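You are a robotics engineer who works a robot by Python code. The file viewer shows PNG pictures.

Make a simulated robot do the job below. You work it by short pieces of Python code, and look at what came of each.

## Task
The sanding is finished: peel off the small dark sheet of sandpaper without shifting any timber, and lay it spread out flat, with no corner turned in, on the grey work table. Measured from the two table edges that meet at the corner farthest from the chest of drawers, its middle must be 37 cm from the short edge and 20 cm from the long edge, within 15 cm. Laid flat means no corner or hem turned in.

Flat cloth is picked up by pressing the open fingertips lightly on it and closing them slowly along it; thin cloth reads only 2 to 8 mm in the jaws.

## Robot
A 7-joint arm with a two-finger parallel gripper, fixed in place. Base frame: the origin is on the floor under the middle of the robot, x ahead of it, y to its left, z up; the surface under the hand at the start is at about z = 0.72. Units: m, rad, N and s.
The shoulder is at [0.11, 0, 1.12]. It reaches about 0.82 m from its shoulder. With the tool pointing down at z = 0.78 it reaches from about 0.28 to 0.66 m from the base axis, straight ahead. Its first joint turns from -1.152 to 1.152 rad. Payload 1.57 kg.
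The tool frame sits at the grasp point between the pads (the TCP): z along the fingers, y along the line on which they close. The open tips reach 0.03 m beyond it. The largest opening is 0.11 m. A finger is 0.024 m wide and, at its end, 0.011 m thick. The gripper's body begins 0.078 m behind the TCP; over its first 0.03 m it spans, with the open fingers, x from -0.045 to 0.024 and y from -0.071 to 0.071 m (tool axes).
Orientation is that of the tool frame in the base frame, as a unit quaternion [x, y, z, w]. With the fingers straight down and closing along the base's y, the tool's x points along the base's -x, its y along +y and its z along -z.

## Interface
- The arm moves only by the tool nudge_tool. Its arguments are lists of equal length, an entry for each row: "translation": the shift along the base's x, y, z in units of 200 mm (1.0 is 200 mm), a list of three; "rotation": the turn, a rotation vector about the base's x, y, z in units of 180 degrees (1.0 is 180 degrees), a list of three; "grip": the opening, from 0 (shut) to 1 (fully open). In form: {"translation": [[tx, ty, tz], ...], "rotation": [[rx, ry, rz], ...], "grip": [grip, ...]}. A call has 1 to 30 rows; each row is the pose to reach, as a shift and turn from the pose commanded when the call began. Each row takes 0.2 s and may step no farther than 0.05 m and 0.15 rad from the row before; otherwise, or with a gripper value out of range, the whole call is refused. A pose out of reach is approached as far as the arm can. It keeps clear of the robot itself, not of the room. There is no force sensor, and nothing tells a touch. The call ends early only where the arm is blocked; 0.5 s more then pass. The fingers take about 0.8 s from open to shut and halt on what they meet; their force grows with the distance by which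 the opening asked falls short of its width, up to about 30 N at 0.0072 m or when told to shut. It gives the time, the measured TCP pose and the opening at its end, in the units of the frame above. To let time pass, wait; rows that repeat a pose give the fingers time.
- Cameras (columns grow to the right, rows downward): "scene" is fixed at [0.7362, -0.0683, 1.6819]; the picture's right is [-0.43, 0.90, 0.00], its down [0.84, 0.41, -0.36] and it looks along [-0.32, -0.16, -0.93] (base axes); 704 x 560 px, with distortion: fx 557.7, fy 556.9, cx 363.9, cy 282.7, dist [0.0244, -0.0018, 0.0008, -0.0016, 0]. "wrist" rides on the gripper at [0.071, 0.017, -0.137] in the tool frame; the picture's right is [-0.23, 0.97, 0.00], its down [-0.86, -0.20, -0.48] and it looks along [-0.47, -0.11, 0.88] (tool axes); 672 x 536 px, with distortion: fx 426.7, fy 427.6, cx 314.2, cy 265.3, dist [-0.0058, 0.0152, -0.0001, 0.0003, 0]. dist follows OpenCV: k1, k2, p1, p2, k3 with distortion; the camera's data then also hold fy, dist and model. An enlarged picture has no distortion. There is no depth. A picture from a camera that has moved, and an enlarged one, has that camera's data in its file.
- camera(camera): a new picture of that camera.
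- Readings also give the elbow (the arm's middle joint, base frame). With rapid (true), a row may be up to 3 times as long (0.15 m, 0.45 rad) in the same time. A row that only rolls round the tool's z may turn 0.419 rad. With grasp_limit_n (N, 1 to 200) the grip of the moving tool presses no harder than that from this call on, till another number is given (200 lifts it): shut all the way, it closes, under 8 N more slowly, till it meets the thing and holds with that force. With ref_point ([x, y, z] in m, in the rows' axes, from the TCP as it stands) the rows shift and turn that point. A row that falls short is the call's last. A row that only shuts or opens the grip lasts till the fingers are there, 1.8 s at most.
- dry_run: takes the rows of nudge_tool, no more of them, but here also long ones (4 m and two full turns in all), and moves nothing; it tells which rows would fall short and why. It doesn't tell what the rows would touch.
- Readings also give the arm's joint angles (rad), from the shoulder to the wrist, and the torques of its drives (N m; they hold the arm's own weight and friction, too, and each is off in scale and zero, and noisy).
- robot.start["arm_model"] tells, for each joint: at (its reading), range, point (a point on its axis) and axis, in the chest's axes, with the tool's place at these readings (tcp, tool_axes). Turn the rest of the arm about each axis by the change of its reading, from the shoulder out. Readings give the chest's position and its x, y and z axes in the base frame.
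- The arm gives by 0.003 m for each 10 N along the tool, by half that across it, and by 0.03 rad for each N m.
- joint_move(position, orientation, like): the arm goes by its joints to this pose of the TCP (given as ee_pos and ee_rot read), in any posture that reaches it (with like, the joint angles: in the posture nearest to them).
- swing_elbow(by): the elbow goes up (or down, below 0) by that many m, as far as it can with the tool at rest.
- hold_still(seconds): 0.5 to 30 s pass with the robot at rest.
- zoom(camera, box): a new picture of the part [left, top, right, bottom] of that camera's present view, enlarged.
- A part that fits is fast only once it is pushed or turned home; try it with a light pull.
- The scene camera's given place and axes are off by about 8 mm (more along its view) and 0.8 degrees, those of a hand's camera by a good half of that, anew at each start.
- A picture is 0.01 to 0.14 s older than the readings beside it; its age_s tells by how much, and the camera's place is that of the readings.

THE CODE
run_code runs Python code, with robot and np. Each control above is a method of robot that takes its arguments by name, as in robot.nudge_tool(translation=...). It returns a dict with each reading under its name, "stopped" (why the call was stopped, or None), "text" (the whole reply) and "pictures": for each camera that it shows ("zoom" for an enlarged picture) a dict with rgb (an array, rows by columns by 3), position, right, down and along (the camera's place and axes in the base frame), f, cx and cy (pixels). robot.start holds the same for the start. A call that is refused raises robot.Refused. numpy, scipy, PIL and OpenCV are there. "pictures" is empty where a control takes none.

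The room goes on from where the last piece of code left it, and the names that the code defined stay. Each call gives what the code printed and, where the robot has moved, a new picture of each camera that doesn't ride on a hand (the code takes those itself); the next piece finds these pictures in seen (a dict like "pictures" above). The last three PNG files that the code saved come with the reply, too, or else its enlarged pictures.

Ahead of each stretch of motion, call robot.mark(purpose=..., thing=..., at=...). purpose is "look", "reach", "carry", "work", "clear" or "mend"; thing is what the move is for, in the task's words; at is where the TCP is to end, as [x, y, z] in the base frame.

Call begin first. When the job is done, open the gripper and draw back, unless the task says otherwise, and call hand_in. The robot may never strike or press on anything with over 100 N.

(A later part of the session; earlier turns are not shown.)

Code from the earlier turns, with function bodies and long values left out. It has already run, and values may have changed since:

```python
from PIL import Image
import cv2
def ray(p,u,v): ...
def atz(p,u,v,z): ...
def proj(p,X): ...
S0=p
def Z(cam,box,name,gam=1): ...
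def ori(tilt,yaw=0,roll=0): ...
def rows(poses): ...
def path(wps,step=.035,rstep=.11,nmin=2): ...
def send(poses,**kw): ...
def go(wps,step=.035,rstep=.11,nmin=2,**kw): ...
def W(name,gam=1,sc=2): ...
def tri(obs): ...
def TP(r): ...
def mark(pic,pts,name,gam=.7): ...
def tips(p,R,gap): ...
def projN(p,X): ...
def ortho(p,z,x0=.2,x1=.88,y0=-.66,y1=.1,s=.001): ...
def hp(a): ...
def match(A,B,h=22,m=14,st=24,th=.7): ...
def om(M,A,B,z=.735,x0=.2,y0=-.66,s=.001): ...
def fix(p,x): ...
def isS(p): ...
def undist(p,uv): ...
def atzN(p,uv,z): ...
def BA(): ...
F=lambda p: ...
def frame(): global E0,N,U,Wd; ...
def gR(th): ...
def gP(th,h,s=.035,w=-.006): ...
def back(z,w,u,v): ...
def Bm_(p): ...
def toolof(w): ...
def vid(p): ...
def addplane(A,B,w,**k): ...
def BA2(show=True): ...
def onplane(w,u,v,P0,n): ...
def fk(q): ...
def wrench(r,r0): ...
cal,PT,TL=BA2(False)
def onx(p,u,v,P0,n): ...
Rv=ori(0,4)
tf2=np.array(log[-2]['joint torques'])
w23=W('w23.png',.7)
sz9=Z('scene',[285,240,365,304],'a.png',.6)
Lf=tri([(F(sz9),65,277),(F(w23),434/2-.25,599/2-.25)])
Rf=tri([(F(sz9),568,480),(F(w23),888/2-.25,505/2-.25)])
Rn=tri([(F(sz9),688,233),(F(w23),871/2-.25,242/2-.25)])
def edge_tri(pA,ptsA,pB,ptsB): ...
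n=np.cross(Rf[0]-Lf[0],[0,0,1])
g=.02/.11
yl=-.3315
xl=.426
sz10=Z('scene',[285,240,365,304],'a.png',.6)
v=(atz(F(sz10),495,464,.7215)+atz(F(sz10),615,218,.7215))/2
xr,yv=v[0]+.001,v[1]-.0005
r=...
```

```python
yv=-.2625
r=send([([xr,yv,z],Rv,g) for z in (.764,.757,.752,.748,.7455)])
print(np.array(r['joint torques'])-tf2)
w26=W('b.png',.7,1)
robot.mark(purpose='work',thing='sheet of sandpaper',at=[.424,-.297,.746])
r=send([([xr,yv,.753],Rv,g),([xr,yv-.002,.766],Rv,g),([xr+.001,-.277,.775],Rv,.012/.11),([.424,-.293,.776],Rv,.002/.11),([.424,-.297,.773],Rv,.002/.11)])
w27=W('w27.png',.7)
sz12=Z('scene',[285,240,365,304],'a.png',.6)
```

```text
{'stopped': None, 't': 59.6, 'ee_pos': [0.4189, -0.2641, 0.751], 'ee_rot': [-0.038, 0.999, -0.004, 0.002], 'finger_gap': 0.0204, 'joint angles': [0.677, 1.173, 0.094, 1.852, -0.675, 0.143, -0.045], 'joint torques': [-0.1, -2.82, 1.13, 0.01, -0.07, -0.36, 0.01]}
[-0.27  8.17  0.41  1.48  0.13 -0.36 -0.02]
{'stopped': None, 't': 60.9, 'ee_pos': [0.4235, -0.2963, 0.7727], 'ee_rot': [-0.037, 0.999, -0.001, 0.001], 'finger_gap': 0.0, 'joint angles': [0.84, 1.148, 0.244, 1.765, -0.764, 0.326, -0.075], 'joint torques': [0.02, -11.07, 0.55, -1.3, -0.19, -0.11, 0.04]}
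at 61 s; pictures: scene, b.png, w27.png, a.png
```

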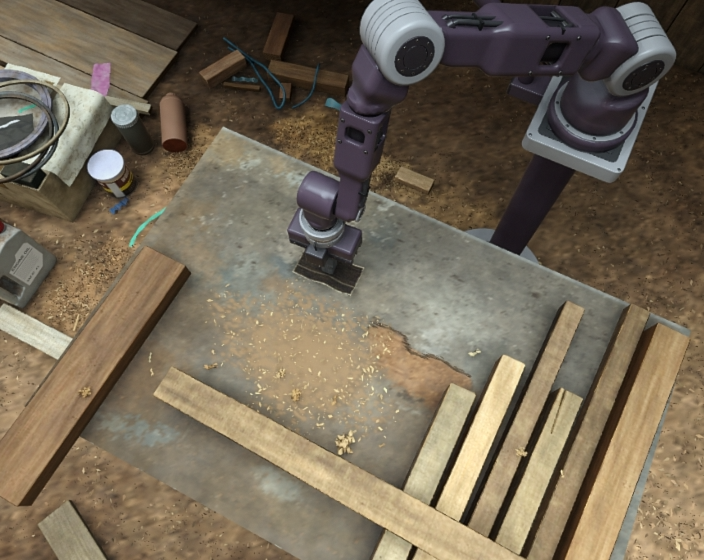

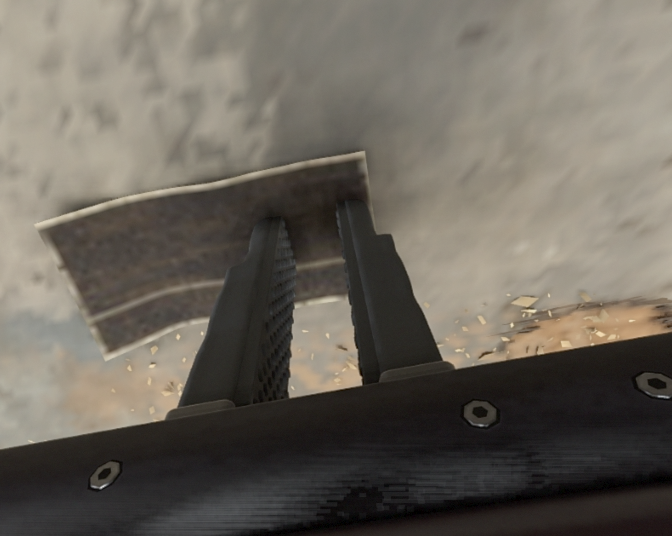

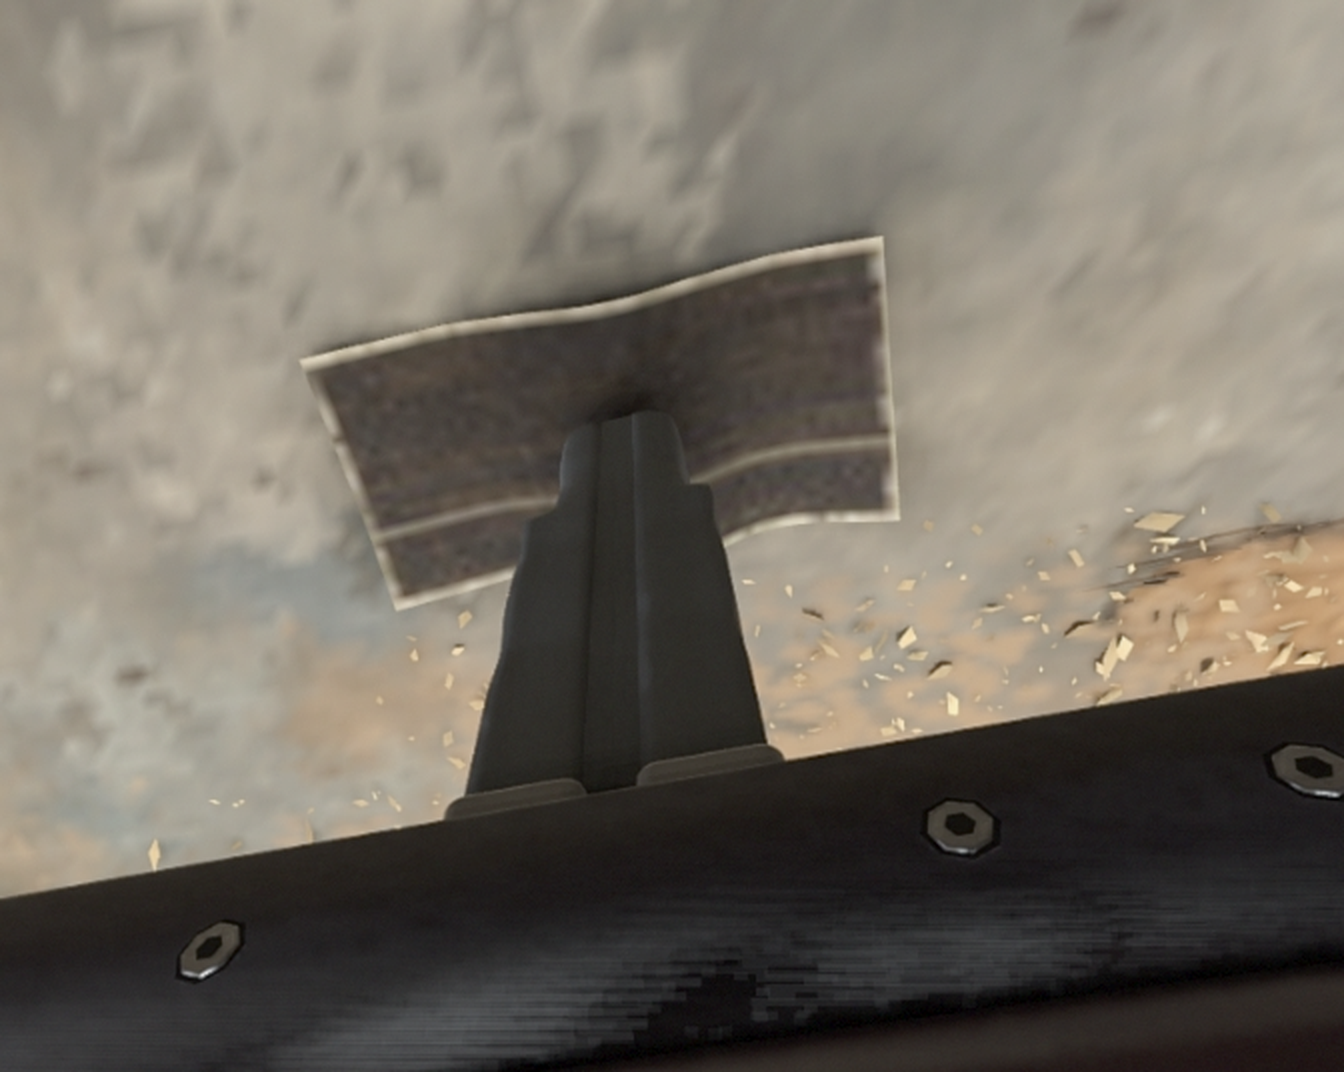

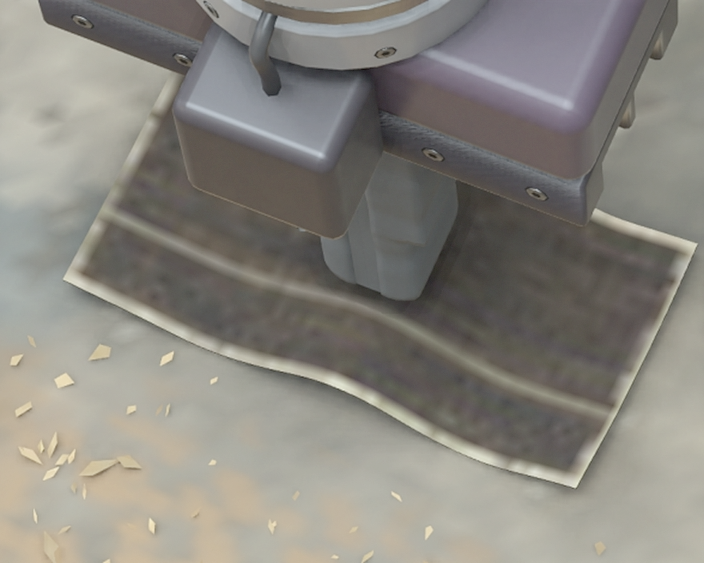

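```python
def profile(sz,w,cS,cW,far,near):
    T=[tri([(F(sz),*a),(F(w),b[0]/2-.25,b[1]/2-.25)]) for a,b in zip(cS,cW)];print([(t[0].round(4),t[1]) for t in T])
    Lf,Rf,Rn=[t[0] for t in T[:3]];n=np.cross(Rf-Lf,[0,0,1]);print('len',np.linalg.norm((Rf-Lf)[:2]))
    print('far',[tuple(onx(sz,u,v,Lf,n).round(4)[1:].tolist()) for u,v in far])
    print('near',[tuple(onx(w,u/2,v/2,Rn,n).round(4)[1:].tolist()) for u,v in near])
profile(sz12,w27,[(63,279),(577,488),(698,243)],[(397,610),(900,520),(882,236)],[(130,315),(190,346),(250,365),(310,379),(360,400),(420,434),(480,462),(525,476)],[(299,360),(370,342),(440,324),(510,315),(580,306),(640,292),(700,273),(770,254),(830,244)])
```

```text
[(array([ 0.4568, -0.3577,  0.7291]), [0.0002, 0.0002]), (array([ 0.4505, -0.2395,  0.7293]), [0.0003, 0.0003]), (array([ 0.389 , -0.242 ,  0.7267]), [0.0006, 0.0006])]
len 0.11830391092804451
far [(-0.3428, 0.7237), (-0.3292, 0.7195), (-0.3148, 0.723), (-0.3003, 0.7298), (-0.2888, 0.7294), (-0.2754, 0.7233), (-0.2616, 0.721), (-0.2512, 0.7238)]
near [(-0.3602, 0.7294), (-0.3459, 0.7267), (-0.3316, 0.7237), (-0.3161, 0.7291), (-0.3017, 0.734), (-0.29, 0.7329), (-0.2779, 0.7274), (-0.2636, 0.7237), (-0.2522, 0.7261)]
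at 61 s; pictures: none, as the robot has not moved
```

```python
ym=-.2965;g=.002/.11
r=send([([.424,ym,z],Rv,g) for z in (.765,.758,.752,.748,.7445)])
print(np.array(r['joint torques'])-tf2)
w28=W('b.png',.7,1)
robot.mark(purpose='clear',thing='sheet of sandpaper',at=[.42,ym,.80])
r=send([([.424,ym,.752],Rv,g),([.424,ym,.765],Rv,g),([.423,ym,.782],Rv,.4),([.421,ym,.795],Rv,.8),([.42,ym,.80],Rv,1)])
w29=W('w29.png',.7)
sz13=Z('scene',[285,240,365,304],'a.png',.6)
```

```text
{'stopped': None, 't': 62.2, 'ee_pos': [0.423, -0.2973, 0.7518], 'ee_rot': [-0.037, 0.999, -0.001, 0.001], 'finger_gap': 0.0, 'joint angles': [0.817, 1.204, 0.211, 1.735, -0.771, 0.286, -0.063], 'joint torques': [0.35, -3.75, 0.3, -1.34, -0.18, -0.79, 0.03]}
[ 0.18  7.24 -0.42  0.13  0.02 -0.79  0.  ]
{'stopped': None, 't': 63.5, 'ee_pos': [0.4189, -0.2952, 0.8001], 'ee_rot': [-0.035, 0.999, 0.0, 0.0], 'finger_gap': 0.1099, 'joint angles': [0.86, 1.073, 0.269, 1.815, -0.735, 0.353, -0.098], 'joint torques': [0.45, -10.55, 1.02, -1.68, -0.13, 0.01, 0.02]}
at 64 s; pictures: scene, b.png, w29.png, a.png
```

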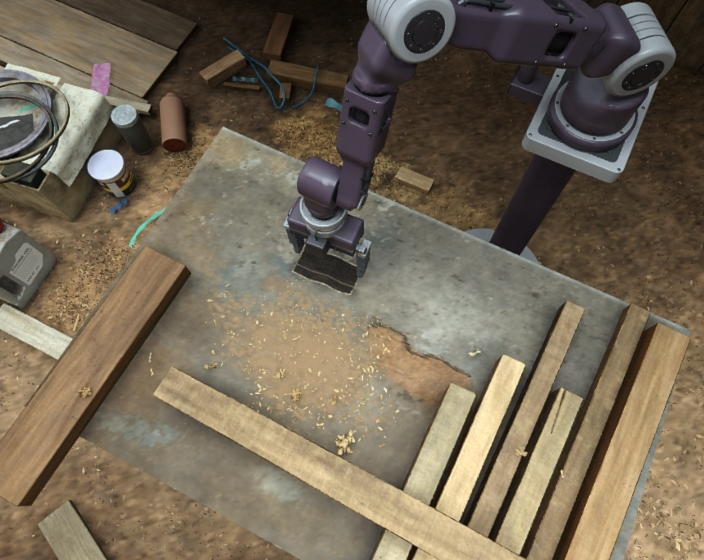

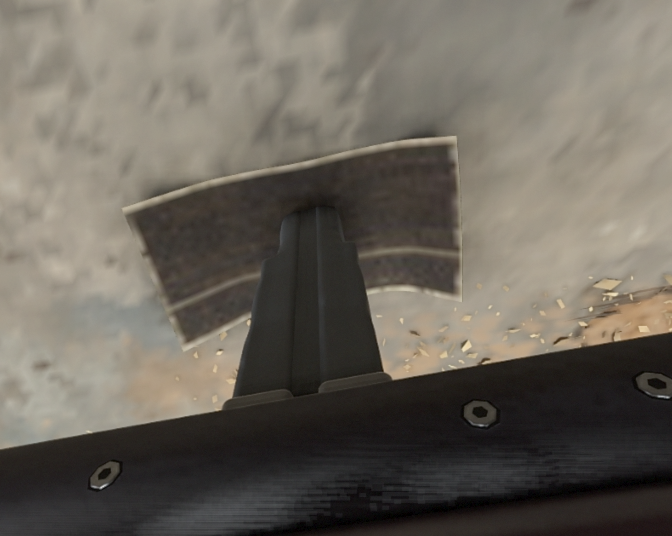

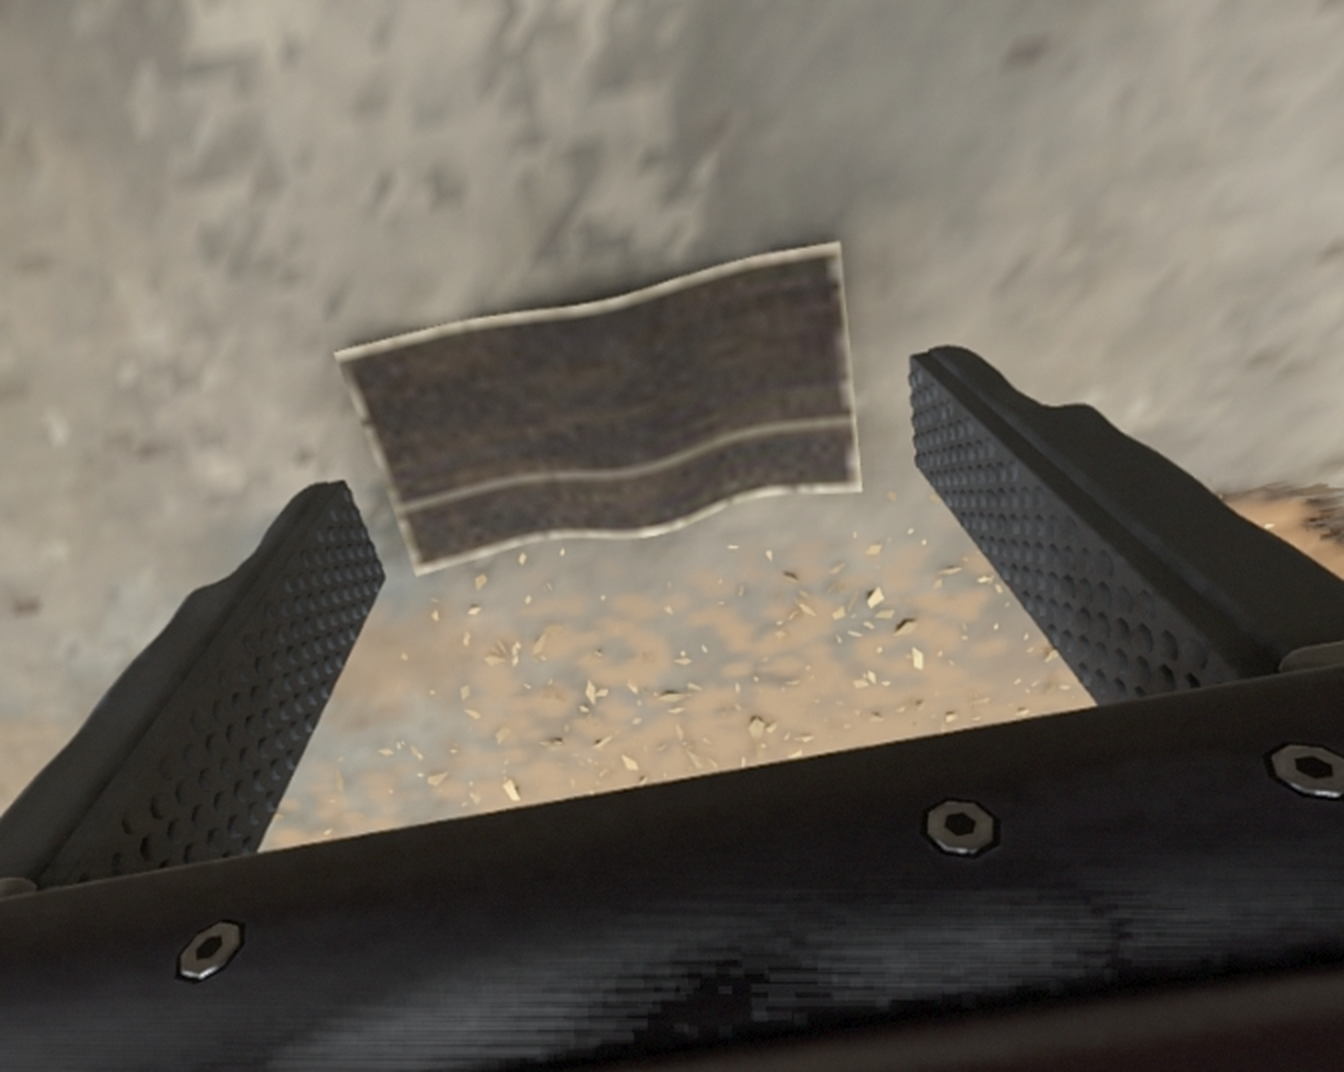

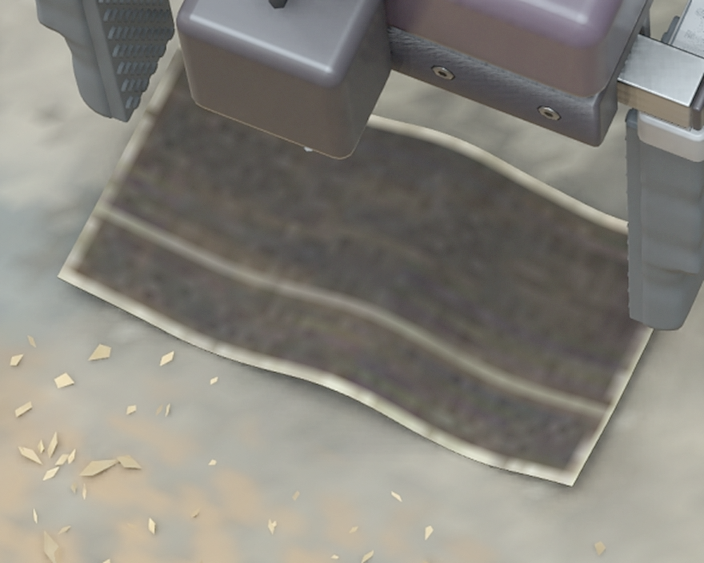

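```python
robot.mark(purpose='clear',thing='sheet of sandpaper',at=[.37,-.26,.96])
r=go([([.37,-.26,.96],Rv,1)])
w30=W('w30.png',.7,1)
sz14=Z('scene',[285,240,365,304],'a.png',.6)
Sf=robot.camera(camera='scene')['pictures']['scene']
d=np.abs(cv2.GaussianBlur(Sf['rgb'].astype('float32'),(0,0),.8)-cv2.GaussianBlur(S0['rgb'].astype('float32'),(0,0),.8)).mean(2)
Image.fromarray(np.clip(d*5,0,255).astype('uint8')).save('d.png')
T=[tri([(F(sz13),*a),(F(w29),b[0]/2-.25,b[1]/2-.25)])[0] for a,b in [((57,276),(418,576)),((573,486),(861,491))]]
cs=T+[atz(F(w29),u/2,v/2,.728) for u,v in[(838,241),(333,353)]];print(np.round(cs,4));m=np.mean(cs,0)
c1=atz(F(S0),223,127.5,cal[12]);c2=atz(F(S0),690,330,cal[12]);e1=(c2-c1)/np.linalg.norm(c2-c1);e2=np.array([e1[1],-e1[0],0])
print('from short edge',(m-c1)@e1,'from long edge',(m-c1)@e2,'length',np.linalg.norm(T[0]-T[1]))
```

```text
{'stopped': None, 't': 65.4, 'ee_pos': [0.369, -0.2606, 0.9609], 'ee_rot': [-0.035, 0.999, 0.0, 0.001], 'finger_gap': 0.1099, 'joint angles': [0.942, 0.578, 0.37, 2.051, -0.372, 0.572, -0.38], 'joint torques': [0.46, -8.06, 0.95, -2.41, -0.27, 0.04, 0.02]}
[[ 0.4568 -0.3593  0.7295]
 [ 0.4504 -0.2409  0.7287]
 [ 0.3886 -0.2445  0.728 ]
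 [ 0.3954 -0.3631  0.728 ]]
from short edge 0.34297648440116474 from long edge 0.18832129641095605 length 0.11862181968007968
at 65 s; pictures: scene, w30.png, a.png, d.png
```

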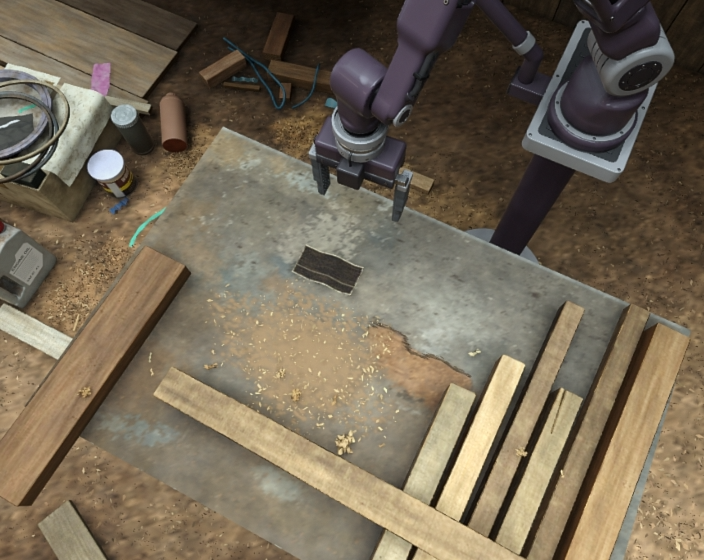

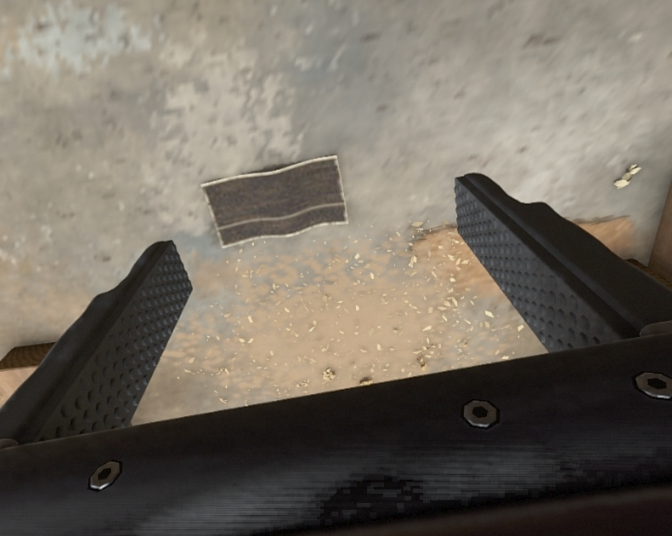

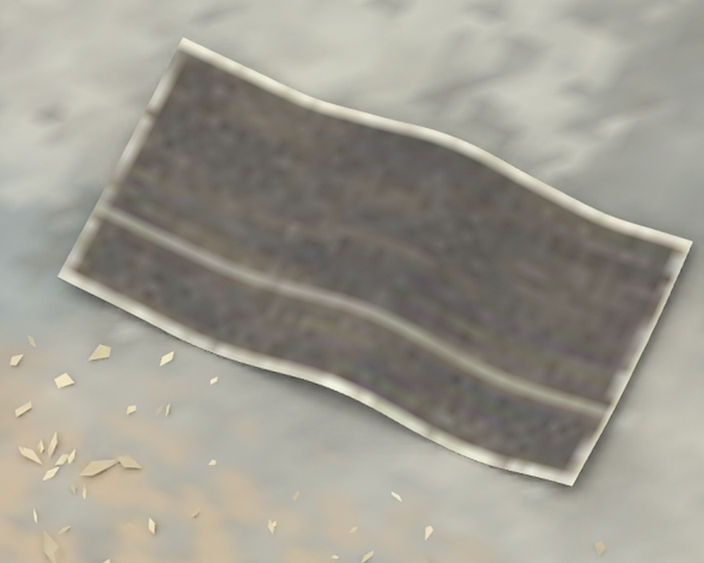

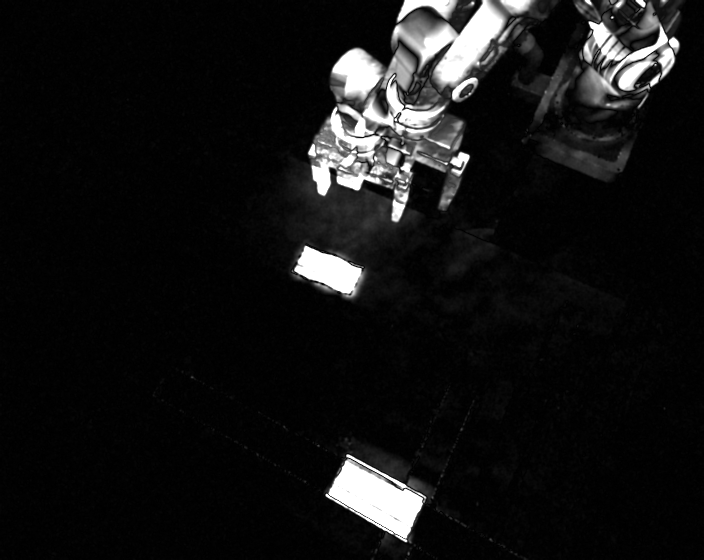

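Request:
hand_in()

```text
Handed in.
```

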